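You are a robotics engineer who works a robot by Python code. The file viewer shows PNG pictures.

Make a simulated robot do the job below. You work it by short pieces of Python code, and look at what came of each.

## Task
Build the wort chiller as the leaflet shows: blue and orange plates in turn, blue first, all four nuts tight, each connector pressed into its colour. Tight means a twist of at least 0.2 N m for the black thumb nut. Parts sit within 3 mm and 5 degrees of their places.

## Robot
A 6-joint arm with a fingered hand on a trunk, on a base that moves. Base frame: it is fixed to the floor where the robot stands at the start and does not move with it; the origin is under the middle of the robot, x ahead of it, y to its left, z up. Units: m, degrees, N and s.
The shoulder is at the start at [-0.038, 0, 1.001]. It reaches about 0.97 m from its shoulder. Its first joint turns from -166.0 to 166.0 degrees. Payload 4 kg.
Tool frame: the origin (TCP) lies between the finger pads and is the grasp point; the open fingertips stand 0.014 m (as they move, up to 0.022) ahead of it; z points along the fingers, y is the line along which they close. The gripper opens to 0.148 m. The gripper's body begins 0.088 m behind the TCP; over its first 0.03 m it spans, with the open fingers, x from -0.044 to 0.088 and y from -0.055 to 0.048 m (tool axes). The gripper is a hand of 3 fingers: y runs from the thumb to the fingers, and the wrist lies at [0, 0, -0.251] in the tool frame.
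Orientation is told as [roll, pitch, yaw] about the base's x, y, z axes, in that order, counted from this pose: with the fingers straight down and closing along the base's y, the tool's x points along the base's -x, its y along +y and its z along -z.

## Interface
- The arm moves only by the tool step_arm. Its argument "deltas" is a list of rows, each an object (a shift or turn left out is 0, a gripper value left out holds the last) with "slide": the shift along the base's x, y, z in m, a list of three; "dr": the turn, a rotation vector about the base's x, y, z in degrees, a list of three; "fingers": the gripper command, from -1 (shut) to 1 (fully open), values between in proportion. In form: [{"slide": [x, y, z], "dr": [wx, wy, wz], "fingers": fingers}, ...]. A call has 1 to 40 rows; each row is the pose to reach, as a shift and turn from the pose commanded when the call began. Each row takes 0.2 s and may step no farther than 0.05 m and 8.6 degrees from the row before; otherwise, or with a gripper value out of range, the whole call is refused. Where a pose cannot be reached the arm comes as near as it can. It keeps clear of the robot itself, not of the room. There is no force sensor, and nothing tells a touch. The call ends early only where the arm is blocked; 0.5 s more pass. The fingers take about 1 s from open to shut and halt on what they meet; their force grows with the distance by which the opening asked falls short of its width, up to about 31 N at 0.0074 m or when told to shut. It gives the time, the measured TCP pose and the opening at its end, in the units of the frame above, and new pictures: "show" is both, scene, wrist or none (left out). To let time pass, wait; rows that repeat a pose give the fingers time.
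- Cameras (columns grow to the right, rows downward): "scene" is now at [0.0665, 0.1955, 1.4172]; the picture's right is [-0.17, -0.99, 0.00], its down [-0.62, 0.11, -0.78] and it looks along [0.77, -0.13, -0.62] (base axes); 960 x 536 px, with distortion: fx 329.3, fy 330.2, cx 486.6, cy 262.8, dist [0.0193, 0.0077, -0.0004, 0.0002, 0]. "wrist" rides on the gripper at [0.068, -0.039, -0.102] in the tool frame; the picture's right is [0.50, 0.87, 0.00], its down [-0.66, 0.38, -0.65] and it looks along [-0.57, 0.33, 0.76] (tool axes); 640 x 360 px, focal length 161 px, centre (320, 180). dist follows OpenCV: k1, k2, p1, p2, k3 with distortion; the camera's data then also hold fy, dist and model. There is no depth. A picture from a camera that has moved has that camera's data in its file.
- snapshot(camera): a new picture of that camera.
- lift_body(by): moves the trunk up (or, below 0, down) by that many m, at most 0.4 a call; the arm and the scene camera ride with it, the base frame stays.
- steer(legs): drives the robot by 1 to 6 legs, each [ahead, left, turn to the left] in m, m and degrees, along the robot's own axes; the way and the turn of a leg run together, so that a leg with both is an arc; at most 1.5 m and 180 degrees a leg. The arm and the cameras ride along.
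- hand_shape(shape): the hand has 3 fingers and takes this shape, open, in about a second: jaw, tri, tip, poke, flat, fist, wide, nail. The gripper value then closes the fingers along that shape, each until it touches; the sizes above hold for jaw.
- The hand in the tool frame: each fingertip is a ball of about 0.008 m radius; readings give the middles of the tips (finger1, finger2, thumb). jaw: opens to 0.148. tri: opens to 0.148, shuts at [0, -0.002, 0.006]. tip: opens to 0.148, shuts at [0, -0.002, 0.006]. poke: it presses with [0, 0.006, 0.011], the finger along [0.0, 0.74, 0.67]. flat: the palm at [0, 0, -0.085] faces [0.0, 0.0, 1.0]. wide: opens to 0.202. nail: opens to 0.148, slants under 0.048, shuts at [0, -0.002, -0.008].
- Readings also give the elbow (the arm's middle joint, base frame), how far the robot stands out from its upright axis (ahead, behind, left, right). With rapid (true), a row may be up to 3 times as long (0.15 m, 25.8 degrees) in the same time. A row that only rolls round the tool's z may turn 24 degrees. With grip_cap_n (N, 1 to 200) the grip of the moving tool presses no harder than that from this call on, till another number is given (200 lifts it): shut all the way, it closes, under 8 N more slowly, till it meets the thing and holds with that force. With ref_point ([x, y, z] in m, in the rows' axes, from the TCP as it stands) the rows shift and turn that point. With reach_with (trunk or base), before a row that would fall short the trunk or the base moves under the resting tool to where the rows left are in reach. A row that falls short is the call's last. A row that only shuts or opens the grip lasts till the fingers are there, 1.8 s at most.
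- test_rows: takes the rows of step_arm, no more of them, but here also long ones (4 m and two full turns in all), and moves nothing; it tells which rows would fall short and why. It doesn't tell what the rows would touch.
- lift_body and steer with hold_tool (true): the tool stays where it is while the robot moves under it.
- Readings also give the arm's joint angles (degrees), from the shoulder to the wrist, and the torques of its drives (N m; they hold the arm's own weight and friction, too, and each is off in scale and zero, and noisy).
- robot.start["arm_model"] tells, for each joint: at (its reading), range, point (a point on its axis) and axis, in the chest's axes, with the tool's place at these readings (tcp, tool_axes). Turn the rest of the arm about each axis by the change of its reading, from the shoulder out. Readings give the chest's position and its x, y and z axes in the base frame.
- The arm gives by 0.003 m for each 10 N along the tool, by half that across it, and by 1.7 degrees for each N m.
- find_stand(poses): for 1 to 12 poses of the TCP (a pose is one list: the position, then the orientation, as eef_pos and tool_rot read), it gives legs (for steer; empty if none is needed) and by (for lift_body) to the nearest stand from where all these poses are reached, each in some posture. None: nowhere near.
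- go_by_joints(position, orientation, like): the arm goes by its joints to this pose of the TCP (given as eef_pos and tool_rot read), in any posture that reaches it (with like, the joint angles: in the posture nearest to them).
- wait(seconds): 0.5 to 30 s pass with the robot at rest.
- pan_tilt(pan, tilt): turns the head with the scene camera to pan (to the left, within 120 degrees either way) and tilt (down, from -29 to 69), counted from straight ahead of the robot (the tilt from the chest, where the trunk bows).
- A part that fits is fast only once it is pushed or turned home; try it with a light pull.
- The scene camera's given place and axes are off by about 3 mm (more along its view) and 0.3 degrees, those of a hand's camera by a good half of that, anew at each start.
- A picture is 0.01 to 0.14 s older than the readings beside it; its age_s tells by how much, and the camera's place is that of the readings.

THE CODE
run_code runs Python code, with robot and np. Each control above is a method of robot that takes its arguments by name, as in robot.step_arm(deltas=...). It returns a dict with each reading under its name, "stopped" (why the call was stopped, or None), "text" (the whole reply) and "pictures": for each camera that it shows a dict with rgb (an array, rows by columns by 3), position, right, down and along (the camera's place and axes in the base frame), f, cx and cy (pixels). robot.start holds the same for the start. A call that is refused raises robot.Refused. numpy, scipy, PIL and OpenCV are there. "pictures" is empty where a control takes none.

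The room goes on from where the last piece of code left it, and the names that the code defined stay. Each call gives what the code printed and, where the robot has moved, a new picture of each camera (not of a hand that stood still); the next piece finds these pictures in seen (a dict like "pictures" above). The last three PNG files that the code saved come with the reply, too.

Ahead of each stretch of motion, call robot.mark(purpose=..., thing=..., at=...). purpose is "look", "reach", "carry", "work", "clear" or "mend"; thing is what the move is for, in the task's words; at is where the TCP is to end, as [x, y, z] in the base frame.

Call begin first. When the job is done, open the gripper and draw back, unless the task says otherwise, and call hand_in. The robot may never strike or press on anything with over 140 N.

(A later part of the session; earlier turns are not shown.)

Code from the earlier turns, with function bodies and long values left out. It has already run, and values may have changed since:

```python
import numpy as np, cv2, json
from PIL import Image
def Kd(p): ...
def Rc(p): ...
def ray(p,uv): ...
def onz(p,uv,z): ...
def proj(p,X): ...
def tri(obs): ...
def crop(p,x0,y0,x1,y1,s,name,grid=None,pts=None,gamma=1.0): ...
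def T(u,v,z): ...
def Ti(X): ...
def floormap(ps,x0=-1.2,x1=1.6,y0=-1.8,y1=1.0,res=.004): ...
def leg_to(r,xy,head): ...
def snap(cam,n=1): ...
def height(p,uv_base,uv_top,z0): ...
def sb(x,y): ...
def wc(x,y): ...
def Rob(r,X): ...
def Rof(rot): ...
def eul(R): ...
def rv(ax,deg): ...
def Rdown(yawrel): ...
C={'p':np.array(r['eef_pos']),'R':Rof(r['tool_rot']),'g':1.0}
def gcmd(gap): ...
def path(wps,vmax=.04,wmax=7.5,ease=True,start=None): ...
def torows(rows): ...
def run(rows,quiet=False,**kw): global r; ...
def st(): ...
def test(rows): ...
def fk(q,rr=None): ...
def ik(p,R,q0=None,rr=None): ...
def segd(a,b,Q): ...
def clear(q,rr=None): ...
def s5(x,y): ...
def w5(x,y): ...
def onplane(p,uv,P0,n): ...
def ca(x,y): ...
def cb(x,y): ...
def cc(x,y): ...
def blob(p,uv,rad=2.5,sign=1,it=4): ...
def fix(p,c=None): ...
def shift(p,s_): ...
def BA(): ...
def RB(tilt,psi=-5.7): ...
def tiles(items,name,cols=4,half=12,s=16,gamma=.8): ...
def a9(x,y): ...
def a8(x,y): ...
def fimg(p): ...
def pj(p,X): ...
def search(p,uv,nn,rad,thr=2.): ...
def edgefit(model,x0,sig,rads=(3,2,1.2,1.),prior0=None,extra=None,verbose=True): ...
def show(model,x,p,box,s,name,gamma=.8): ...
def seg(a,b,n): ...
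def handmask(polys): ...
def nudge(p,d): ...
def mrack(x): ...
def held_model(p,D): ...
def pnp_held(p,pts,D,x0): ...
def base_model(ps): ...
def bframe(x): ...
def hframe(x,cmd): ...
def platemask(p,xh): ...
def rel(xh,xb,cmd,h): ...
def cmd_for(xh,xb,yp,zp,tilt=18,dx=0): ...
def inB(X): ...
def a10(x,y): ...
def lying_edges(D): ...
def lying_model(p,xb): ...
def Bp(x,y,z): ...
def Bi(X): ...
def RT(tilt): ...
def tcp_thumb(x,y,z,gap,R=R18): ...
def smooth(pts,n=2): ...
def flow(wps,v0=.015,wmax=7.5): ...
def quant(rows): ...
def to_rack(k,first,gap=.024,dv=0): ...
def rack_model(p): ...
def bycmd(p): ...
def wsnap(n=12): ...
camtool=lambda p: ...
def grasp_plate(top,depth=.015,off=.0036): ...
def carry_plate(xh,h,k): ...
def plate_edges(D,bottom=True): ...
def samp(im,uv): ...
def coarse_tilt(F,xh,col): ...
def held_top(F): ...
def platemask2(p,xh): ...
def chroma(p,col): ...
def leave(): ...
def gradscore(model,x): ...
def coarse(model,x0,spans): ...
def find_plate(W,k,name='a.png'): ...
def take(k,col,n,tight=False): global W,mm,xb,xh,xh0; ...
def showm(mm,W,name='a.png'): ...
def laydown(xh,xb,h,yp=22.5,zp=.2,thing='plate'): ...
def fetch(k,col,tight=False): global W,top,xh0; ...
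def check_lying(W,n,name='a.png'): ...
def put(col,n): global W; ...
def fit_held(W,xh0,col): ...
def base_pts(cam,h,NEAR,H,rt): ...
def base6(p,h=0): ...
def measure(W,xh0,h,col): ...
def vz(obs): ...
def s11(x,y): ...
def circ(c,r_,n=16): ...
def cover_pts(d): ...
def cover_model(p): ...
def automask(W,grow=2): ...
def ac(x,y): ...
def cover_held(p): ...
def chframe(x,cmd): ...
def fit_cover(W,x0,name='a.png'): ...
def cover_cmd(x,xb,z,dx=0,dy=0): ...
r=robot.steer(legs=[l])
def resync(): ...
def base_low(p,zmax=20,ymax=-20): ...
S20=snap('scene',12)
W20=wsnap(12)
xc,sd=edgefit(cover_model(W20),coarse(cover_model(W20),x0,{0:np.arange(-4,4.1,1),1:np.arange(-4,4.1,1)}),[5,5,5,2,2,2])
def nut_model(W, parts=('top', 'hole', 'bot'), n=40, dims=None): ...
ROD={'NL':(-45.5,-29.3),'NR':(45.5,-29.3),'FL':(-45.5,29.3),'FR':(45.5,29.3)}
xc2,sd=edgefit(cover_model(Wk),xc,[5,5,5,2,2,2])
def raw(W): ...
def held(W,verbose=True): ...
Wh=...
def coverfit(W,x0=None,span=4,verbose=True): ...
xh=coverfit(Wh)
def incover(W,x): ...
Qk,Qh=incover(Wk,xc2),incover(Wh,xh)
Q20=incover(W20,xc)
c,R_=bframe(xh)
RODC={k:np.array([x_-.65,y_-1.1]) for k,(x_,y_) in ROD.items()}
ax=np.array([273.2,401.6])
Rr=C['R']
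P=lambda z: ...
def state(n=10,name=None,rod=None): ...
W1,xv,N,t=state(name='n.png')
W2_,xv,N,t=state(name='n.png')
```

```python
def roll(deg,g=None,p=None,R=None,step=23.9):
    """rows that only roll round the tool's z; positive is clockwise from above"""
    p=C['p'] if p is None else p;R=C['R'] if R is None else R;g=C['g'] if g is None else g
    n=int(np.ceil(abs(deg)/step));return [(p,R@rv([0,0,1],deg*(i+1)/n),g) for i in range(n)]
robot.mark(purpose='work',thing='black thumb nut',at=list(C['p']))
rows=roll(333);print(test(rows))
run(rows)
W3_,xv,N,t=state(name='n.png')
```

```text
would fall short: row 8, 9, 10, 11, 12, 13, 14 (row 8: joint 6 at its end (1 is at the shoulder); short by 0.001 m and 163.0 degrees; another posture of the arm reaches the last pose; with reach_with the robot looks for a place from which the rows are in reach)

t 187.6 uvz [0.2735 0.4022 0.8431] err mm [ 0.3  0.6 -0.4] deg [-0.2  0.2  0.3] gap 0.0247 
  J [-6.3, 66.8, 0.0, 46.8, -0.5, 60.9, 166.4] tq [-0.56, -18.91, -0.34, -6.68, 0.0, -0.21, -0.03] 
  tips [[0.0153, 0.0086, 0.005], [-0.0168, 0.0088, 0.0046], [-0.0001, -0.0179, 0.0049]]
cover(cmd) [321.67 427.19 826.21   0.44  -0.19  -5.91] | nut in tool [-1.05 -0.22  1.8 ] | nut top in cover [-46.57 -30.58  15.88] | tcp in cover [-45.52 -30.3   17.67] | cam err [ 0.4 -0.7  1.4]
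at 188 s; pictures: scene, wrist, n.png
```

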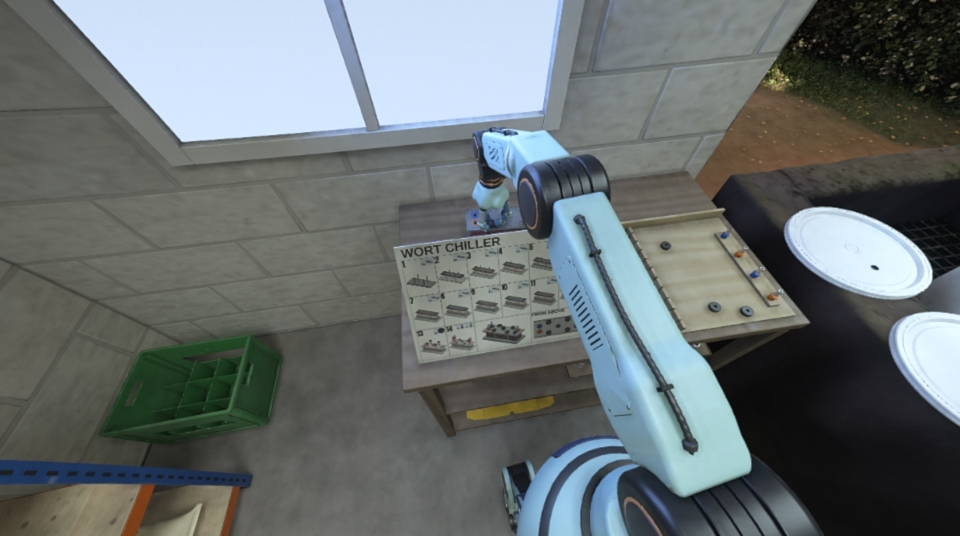

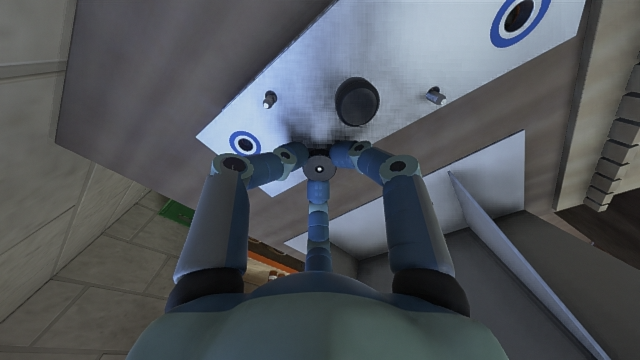

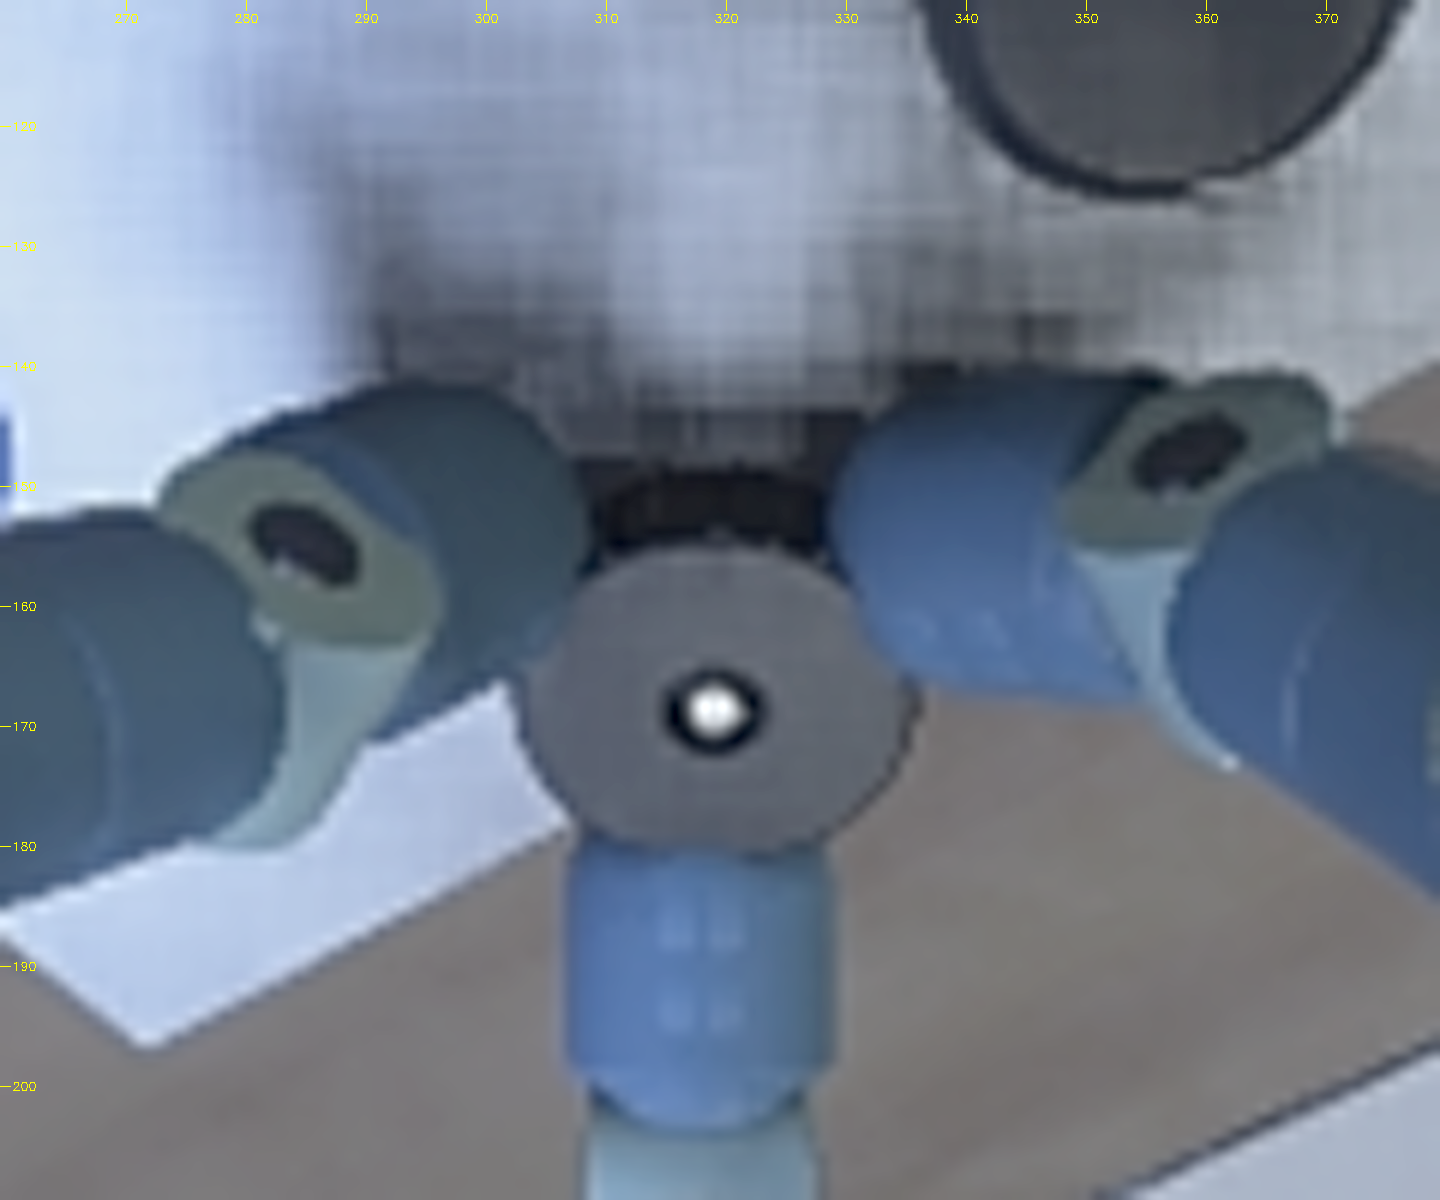

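```python
gO=gcmd(.033)
def back_rows(z,deg=328,lift=.003):
    """open, unwind, come down to height z, close"""
    p0,R0_=C['p'],C['R'];pu=p0+[0,0,lift];pn=np.r_[P(z)[:2],z*1e-3];e=8.5
    rows=[(p0,R0_,gO),(pu,R0_@rv([0,0,1],-e),gO)]
    rows+=roll(-(deg-2*e),gO,pu,rows[-1][1],step=23.95)
    Rn=R0_@rv([0,0,1],-deg)
    return rows+[(pn,Rn,gO),(pn,Rn,-1)]
def cycle(z,deg=328,fwd=None,cap=8):
    rows=back_rows(z,deg);rows+=roll(deg if fwd is None else fwd,-1,rows[-1][0],rows[-1][1])
    run(rows,quiet=True,grip_cap_n=cap)
    print('t',r['time'],'J7',r['joint angles'][6],'tq',r['joint torques'],'gap',r['finger_gap'],'tips',r['fingertips'])
def nuth(W,rod,xv=None):
    """height of the nut's top over the cover, from where its centre's ray passes the rod's axis"""
    W['mask']=automask(W,2);xv=coverfit(W,verbose=False) if xv is None else xv;c,R_=bframe(xv)
    x,t,m=held(W,False);X=R_.T@(T(*(x*1e-3))-c)*1e3;o=R_.T@(W['position']-c)*1e3;d=X-o;s=((RODC[rod]-o[:2])@d[:2])/(d[:2]@d[:2])
    Tc=R_.T@(W['cmd'][0]-c)*1e3
    print('nut top',(o+s*d).round(2),'tcp',Tc.round(2),'cover',xv.round(2));return (o+s*d)[2],Tc,xv
for W_ in (W1,W2_,W3_): nuth(W_,'NL')
robot.mark(purpose='work',thing='black thumb nut',at=list(P(841.1)))
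ims=[]
for z in (842.0,841.1):
    cycle(z);W4_=wsnap(10);nuth(W4_,'NL');ims.append(crop(W4_,280,130,360,200,11,None,grid=10,gamma=.7))
    if r['joint torques'][6]>.08: break
Image.fromarray(np.hstack(ims)).save('n.png')
```

```text
nut top [-46.11 -30.47  17.11] tcp [-45.38 -30.62  21.45] cover [321.29 427.29 824.98  -0.54   0.36  -5.8 ]
nut top [-46.05 -30.59  15.84] tcp [-45.64 -30.79  18.83] cover [321.53 427.44 823.95  -0.81   0.36  -5.7 ]
nut top [-46.4  -30.23  16.39] tcp [-45.52 -30.3   17.67] cover [321.67 427.19 826.21   0.44  -0.19  -5.91]
t 195.3 J7 167.0 tq [4.52, -17.08, -0.33, -4.41, -1.44, 0.69, -0.02] gap 0.0204 tips [[0.0197, 0.0069, 0.0061], [-0.0129, 0.0066, 0.0042], [-0.0008, -0.0177, 0.0063]]
nut top [-46.38 -30.25  14.32] tcp [-49.11 -33.38  16.8 ] cover [325.85 429.01 825.14  -0.5   -0.27  -6.54]
t 203.4 J7 166.6 tq [-1.42, -17.3, -0.33, -4.93, 0.4, 1.09, 0.04] gap 0.0212 tips [[0.0152, 0.0058, 0.0049], [-0.0168, 0.0085, 0.0062], [-0.0003, -0.0197, 0.0058]]
nut top [-46.72 -29.97  12.58] tcp [-43.62 -30.67  16.95] cover [320.28 427.44 825.4    0.48  -1.3   -6.24]
at 203 s; pictures: scene, wrist, n.png
```

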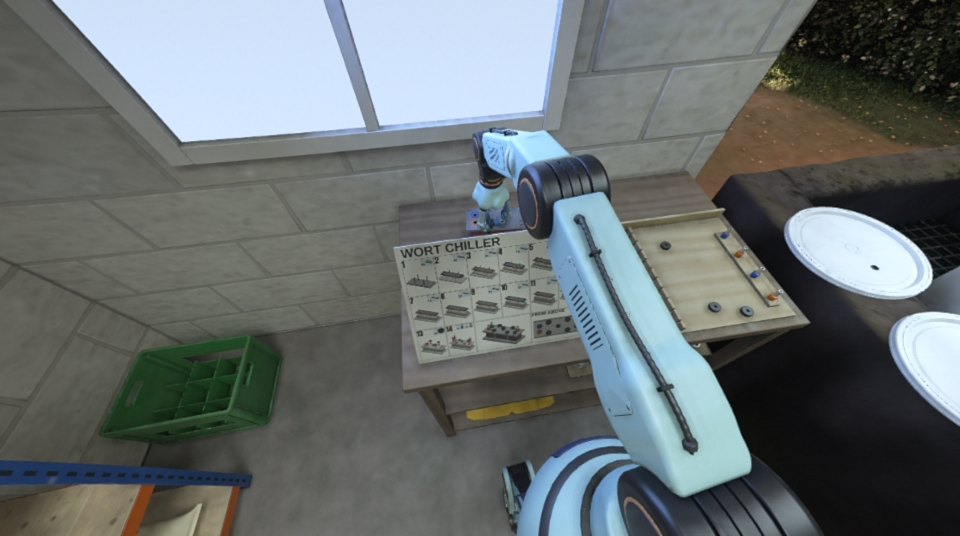

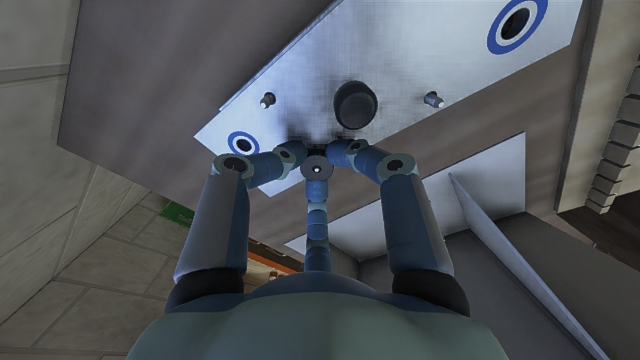

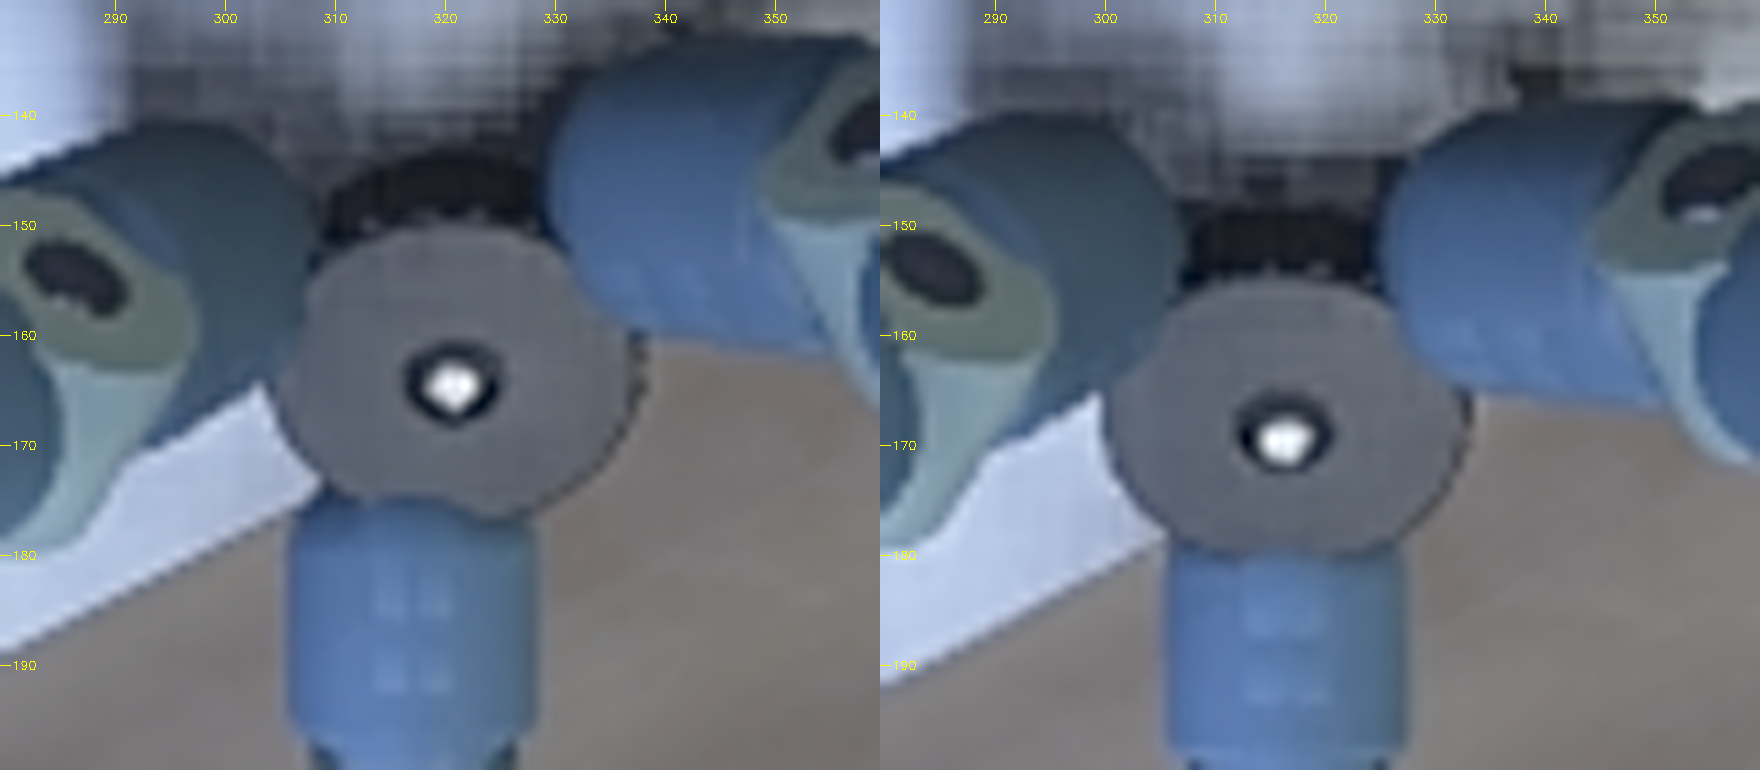

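```python
def tiph(W):
    """how far the rod's tip stands over the nut's top (mm)"""
    W['mask']=automask(W,1);g_=W['f32'].mean(2);pt,Rt=W['cmd']
    uv=pj(W,pt+Rt@[0,0,.003])[0].round().astype(int);sub=cv2.GaussianBlur(g_,(0,0),1.2)[uv[1]-8:uv[1]+9,uv[0]-8:uv[0]+9]
    iy,ix=np.unravel_index(sub.argmax(),sub.shape);iy+=uv[1]-8;ix+=uv[0]-8
    pa=g_[iy-3:iy+4,ix-3:ix+4];w=np.clip(pa-(pa.max()+np.median(g_[iy-8:iy+9,ix-8:ix+9]))/2,0,None);yy,xx=np.mgrid[-3:4,-3:4]
    tip=np.array([ix+(w*xx).sum()/w.sum(),iy+(w*yy).sum()/w.sum()])
    def m(x):
        P_,Tn=circ(T(*(np.array(x[:3])*1e-3)),x[3]*1e-3,48);v=W['position']-P_.mean(0);d=(P_-P_.mean(0))[:,:2]@v[:2]/np.linalg.norm(v[:2])/(x[3]*1e-3)
        P2,T2=circ(T(*(np.array(x[:3])*1e-3)),3.28e-3,24);k=K1;return [(W,P_[k],Tn[k],1),(W,P2[K2],T2[K2],1)]
    X=onz(W,tip-[0,.8],pt[2]-.003);v=(W['position']-X)[:2];v/=np.linalg.norm(v)
    K1=circ([0,0,0],1,48)[0][:,:2]@v>.85;K2=circ([0,0,0],1,24)[0][:,:2]@v>-.3
    x0=np.r_[Ti(X)*1e3,13.0];x0=coarse(m,x0,{0:np.arange(-3,3.1,.5),1:np.arange(-3,3.1,.5)})
    x,sd=edgefit(m,x0,[2,2,.01,.5],rads=(1.5,1,1),verbose=False);c=T(*(x[:3]*1e-3));d=ray(W,tip);o=W['position'];s=((c-o)[:2]@d[:2])/(d[:2]@d[:2])
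    return round(1e3*((o+s*d)[2]-c[2]),2),tip.round(2),pj(W,c)[0].round(2),x[3].round(2)
for W_ in (W1,W2_,W3_,W4_): print(tiph(W_))
S21=snap('scene',12)
Image.fromarray(np.vstack([crop(S_,450,190,570,245,12,None,grid=10) for S_ in (S20,S21)])).save('n.png')
st()
```

```text
(np.float64(-2.79), array([319.75, 165.94]), array([319.36, 167.98]), np.float64(13.17))
(np.float64(-2.19), array([319.64, 167.62]), array([318.82, 169.23]), np.float64(13.61))
(np.float64(-0.83), array([318.99, 168.53]), array([316.91, 169.12]), np.float64(13.2))
(np.float64(1.65), array([316.19, 169.62]), array([316.16, 168.38]), np.float64(13.05))
t 203.4 uvz [0.2743 0.4025 0.8423] err mm [1.1 0.9 1.2] deg [0.1 0.  0.1] gap 0.0212 
  J [-6.3, 66.8, 0.0, 46.9, -0.7, 60.4, 166.6] tq [-1.42, -17.3, -0.33, -4.93, 0.4, 1.09, 0.04] 
  tips [[0.0152, 0.0058, 0.0049], [-0.0168, 0.0085, 0.0062], [-0.0003, -0.0197, 0.0058]]
at 203 s; pictures: n.png
```

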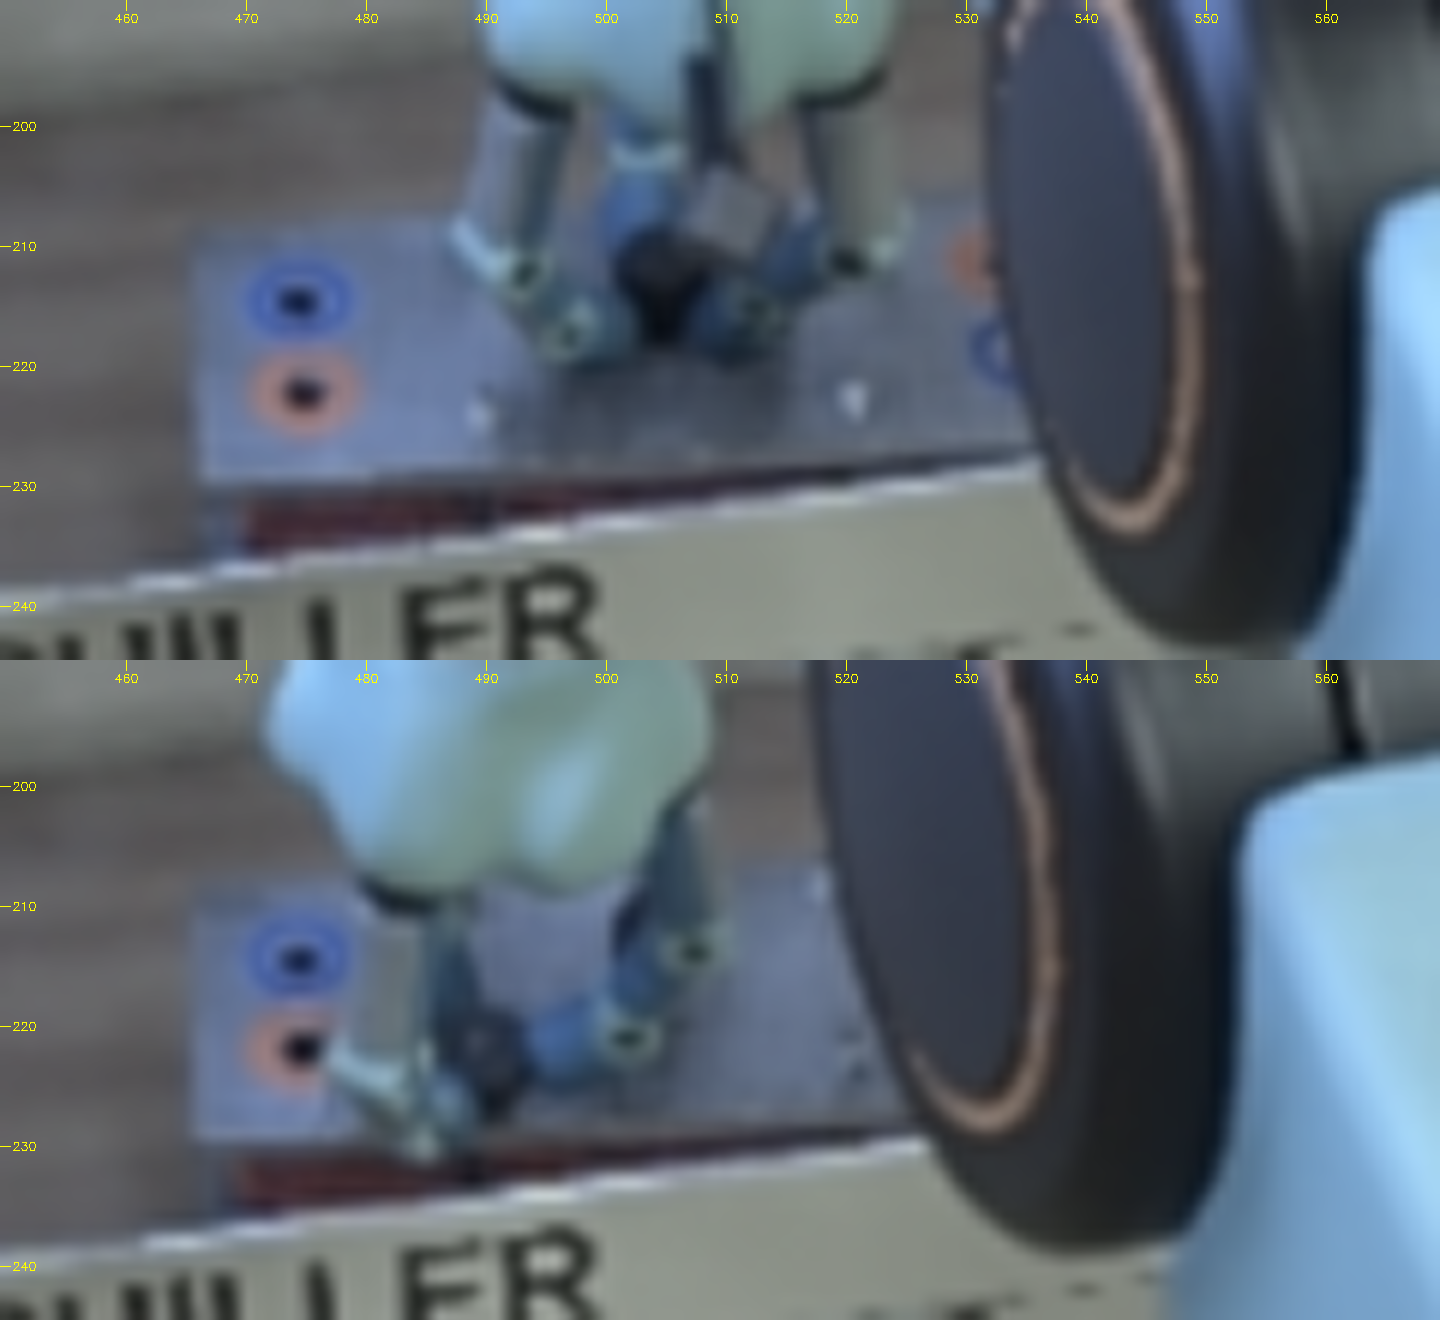

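```python
def back_rows(z,gc,deg=328,lift=.004):
    p0,R0_=C['p'],C['R'];pu=p0+[0,0,lift];pn=P(z);e=8.5
    rows=[(p0,R0_,gO),(pu,R0_@rv([0,0,1],-e),gO)]
    rows+=roll(-(deg-2*e),gO,pu,rows[-1][1],step=23.95)
    Rn=R0_@rv([0,0,1],-deg)
    return rows+[(pn,Rn,gO),(pn,Rn,gc)]
def cycle(z,gap=.022,deg=328,fwd=None,cap=20):
    gc=gcmd(gap) if gap else -1
    rows=back_rows(z,gc,deg);rows+=roll(deg if fwd is None else fwd,gc,rows[-1][0],rows[-1][1])
    run(rows,quiet=True,grip_cap_n=cap);rep()
def rep():
    tp=np.array(r['fingertips'])*1e3
    print('t',r['time'],'J7',r['joint angles'][6],'tq',r['joint torques'],'gap',r['finger_gap'],'r',np.hypot(tp[:,0],tp[:,1]).round(1),'ang',((np.degrees(np.arctan2(tp[:,1],tp[:,0]))-[30,150,-90]+180)%360-180).round(0),'z',tp[:,2].round(1))
robot.mark(purpose='work',thing='black thumb nut',at=list(P(840.4)))
cycle(840.4);W5_=wsnap(10);nuth(W5_,'NL');print(tiph(W5_));_=crop(W5_,280,130,360,200,14,'n.png',grid=10,gamma=.7)
```

```text
t 211.1 J7 166.7 tq [-5.92, -18.66, -0.36, -7.11, 1.81, -0.45, 0.13] gap 0.0257 r [13.6 19.4 18.2] ang [  1. -21.  -1.] z [3.1 3.9 4. ]
nut top [-44.56 -31.44   5.74] tcp [-46.49 -30.67  14.18] cover [322.62 426.68 825.16  -1.61   0.24  -6.18]
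(np.float64(2.54), array([314.05, 174.5 ]), array([313.47, 172.53]), np.float64(12.98))
at 211 s; pictures: scene, wrist, n.png
```

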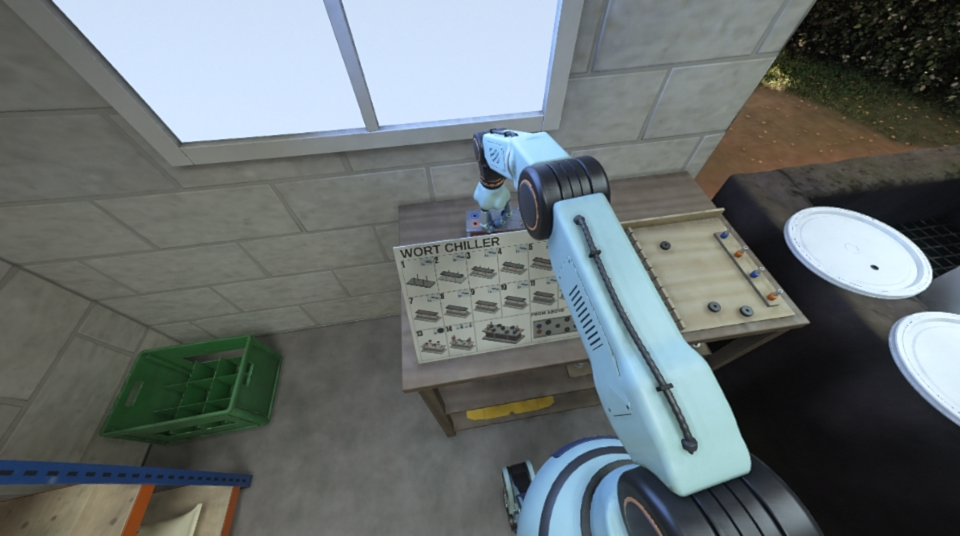

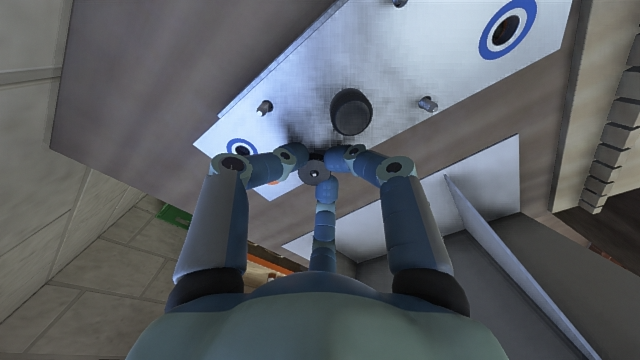

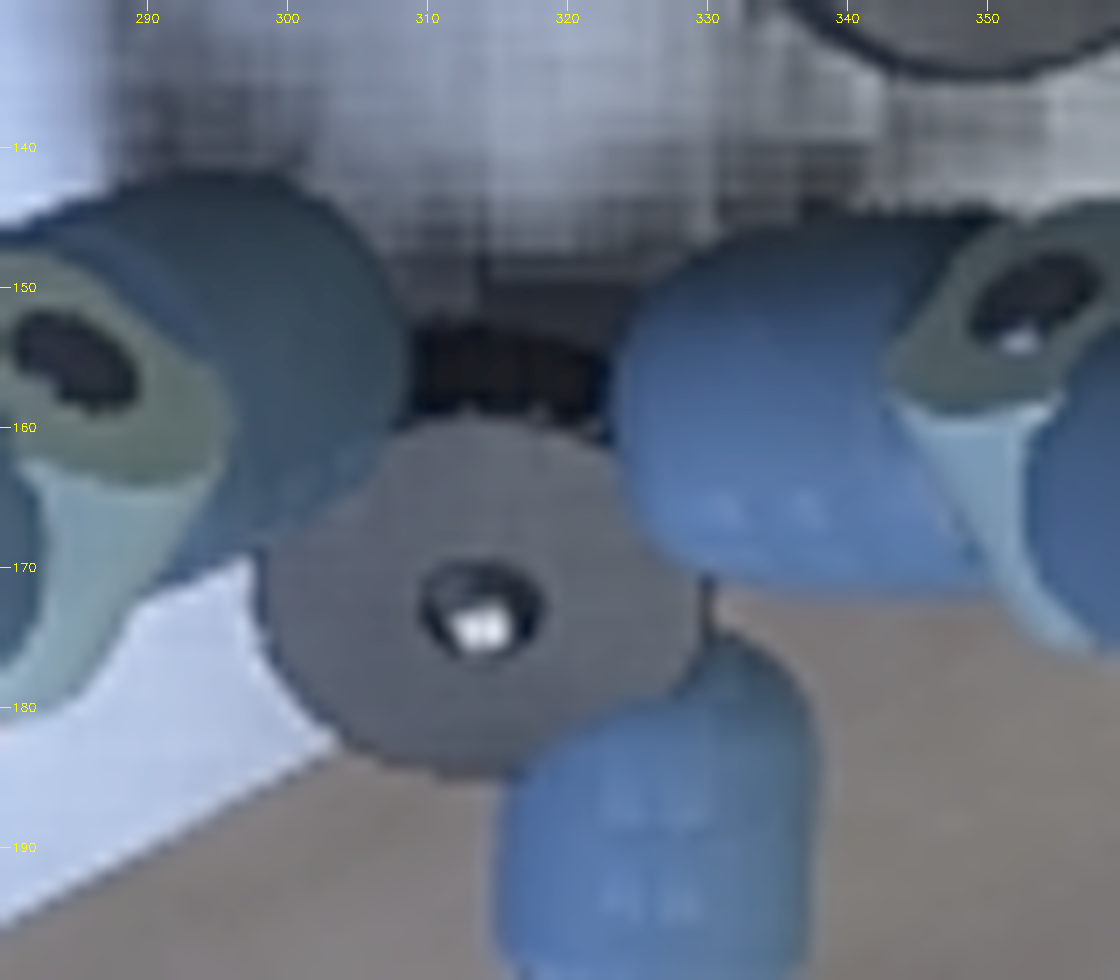

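```python
st();print(camtool(W5_))
S22=snap('scene',12)
Image.fromarray(np.vstack([crop(S_,450,190,570,245,12,None,grid=10) for S_ in (S21,S22)])).save('n.png')
m=cover_model(W5_);W5_['mask']=automask(W5_,2)
x1=coarse(m,xc2,{0:np.arange(-9,9.1,1.5),1:np.arange(-9,9.1,1.5),5:np.arange(-3,3.1,1)})
x,sd=edgefit(m,x1,[5,5,3,1.5,1.5,1.5],rads=(5,3,2,1.2,1));print(x1,x.round(2));nuth(W5_,'NL',x)
_=show(m,x,W5_,(170,0,600,220),4,'m.png')
```

```text
t 211.1 uvz [0.2796 0.4015 0.8395] err mm [ 6.4 -0.1 -0.9] deg [-0.1 -0.5  0.2] gap 0.0257 
  J [-6.2, 67.3, 0.0, 46.3, -1.3, 60.9, 166.7] tq [-5.92, -18.66, -0.36, -7.11, 1.81, -0.45, 0.13] 
  tips [[0.0117, 0.007, 0.0031], [-0.0122, 0.0151, 0.0039], [-0.0003, -0.0182, 0.004]]
[ 4.6  0.2 -0.1]
n 124 median px 0.23985331393303314
[314.8175 427.0882 825.4946  -0.6917  -0.093   -6.0267] [315.79 424.63 823.6    1.87  -0.24  -5.96]
nut top [-41.29 -33.37   1.19] tcp [-39.89 -26.76  17.85] cover [315.79 424.63 823.6    1.87  -0.24  -5.96]
at 211 s; pictures: n.png, m.png
```

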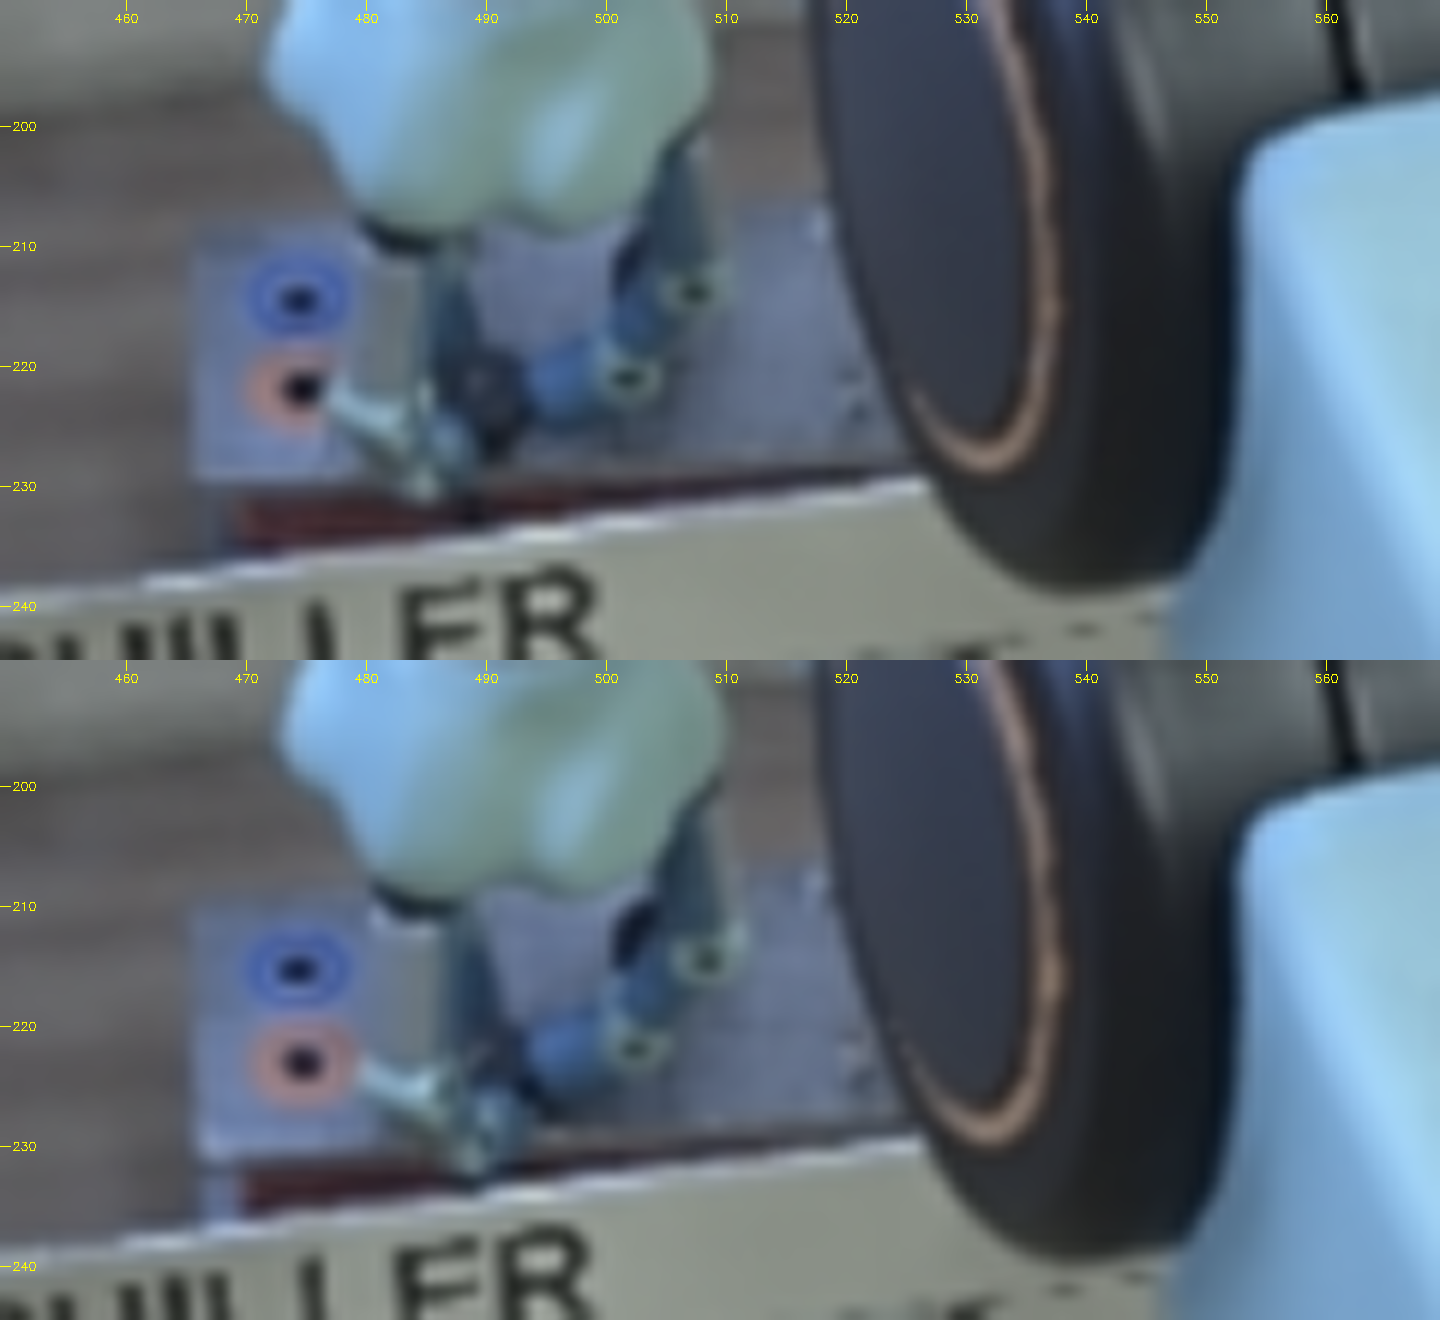

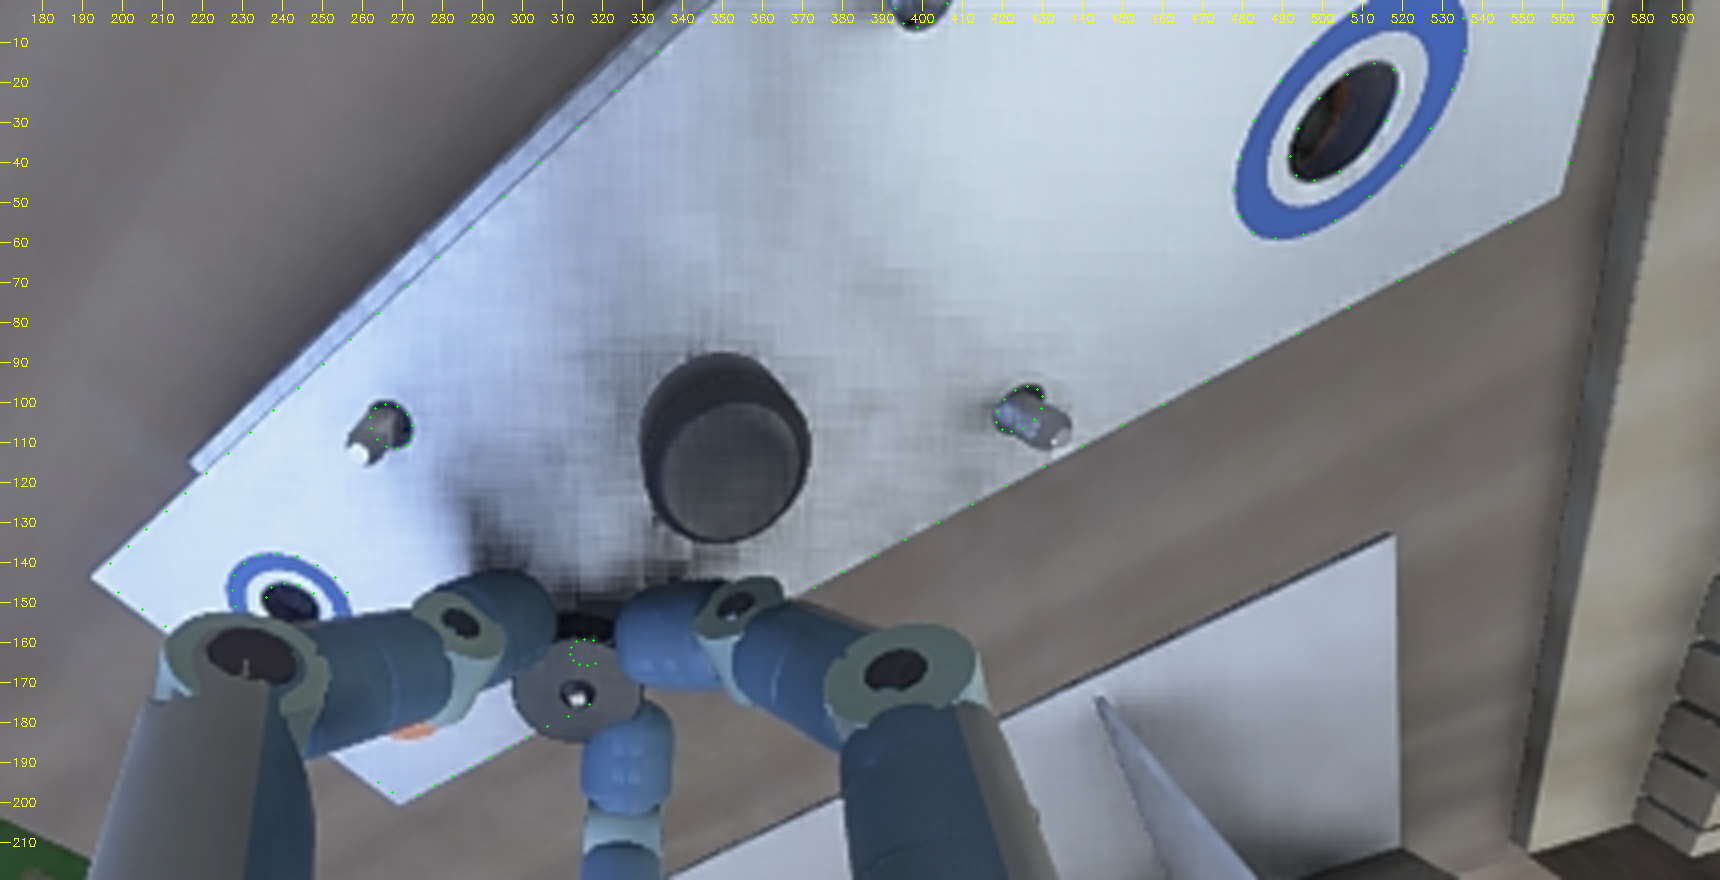

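```python
p0,R0_=C['p'],C['R']
run([(p0,R0_,gO),(p0+[0,0,.004],R0_@rv([0,0,1],-8.5),gO)]);rep()
W6_=wsnap(12);S23=snap('scene',12)
def coverfit2(W,x0=None,span=6,verbose=True):
    W['mask']=automask(W,2);m=cover_model(W);x0=xc2 if x0 is None else x0
    x1=coarse(m,x0,{0:np.arange(-span,span+.1,1.5),1:np.arange(-span,span+.1,1.5),2:(-3,-1.5,0,1.5)})
    x,sd=edgefit(m,x1,[5,5,3,2,2,1.5],rads=(5,3,2,1.2,1),verbose=verbose)
    if verbose: print('cover',x.round(2),sd.round(2),'cam',camtool(W))
    return x
for W_ in (W3_,W4_,W6_): x=coverfit2(W_)
_=show(cover_model(W6_),x,W6_,(170,0,600,220),4,'m.png')
Image.fromarray(np.vstack([crop(S_,450,190,570,245,12,None,grid=10) for S_ in (S20,S23)])).save('n.png');print(tiph(W6_))
```

```text
t 212.4 uvz [0.273  0.4019 0.8436] err mm [-0.2  0.3 -0.8] deg [-0.  -0.1  0.1] gap 0.0309 
  J [-6.4, 66.9, 0.0, 46.5, -0.9, 61.0, 158.5] tq [-1.36, -19.07, -0.32, -6.94, 0.26, 0.07, -0.08] 
  tips [[0.016, 0.0096, 0.0035], [-0.0157, 0.0174, 0.0036], [0.0005, -0.0195, 0.004]]
t 212.4 J7 158.5 tq [-1.36, -19.07, -0.32, -6.94, 0.26, 0.07, -0.08] gap 0.0309 r [18.7 23.4 19.5] ang [  1. -18.   1.] z [3.5 3.6 4. ]
n 124 median px 0.1630140860705444
cover [322.1  426.63 825.95   1.21   0.11  -6.09] [0.07 0.04 0.06 0.15 0.06 0.03] cam [ 0.4 -0.7  1.4]
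n 103 median px 0.20179284937307332
cover [321.7  427.15 826.69   2.57  -1.39  -6.23] [0.08 0.04 0.06 0.15 0.06 0.03] cam [0.1 0.8 1.5]
n 160 median px 0.2669452627802248
cover [320.77 424.49 824.61   2.58  -0.42  -5.75] [0.06 0.03 0.06 0.12 0.06 0.03] cam [-0.8  1.3 -0.3]
(np.float64(2.07), array([318.93, 168.45]), array([318.54, 166.9 ]), np.float64(12.49))
at 212 s; pictures: scene, wrist, m.png, n.png
```

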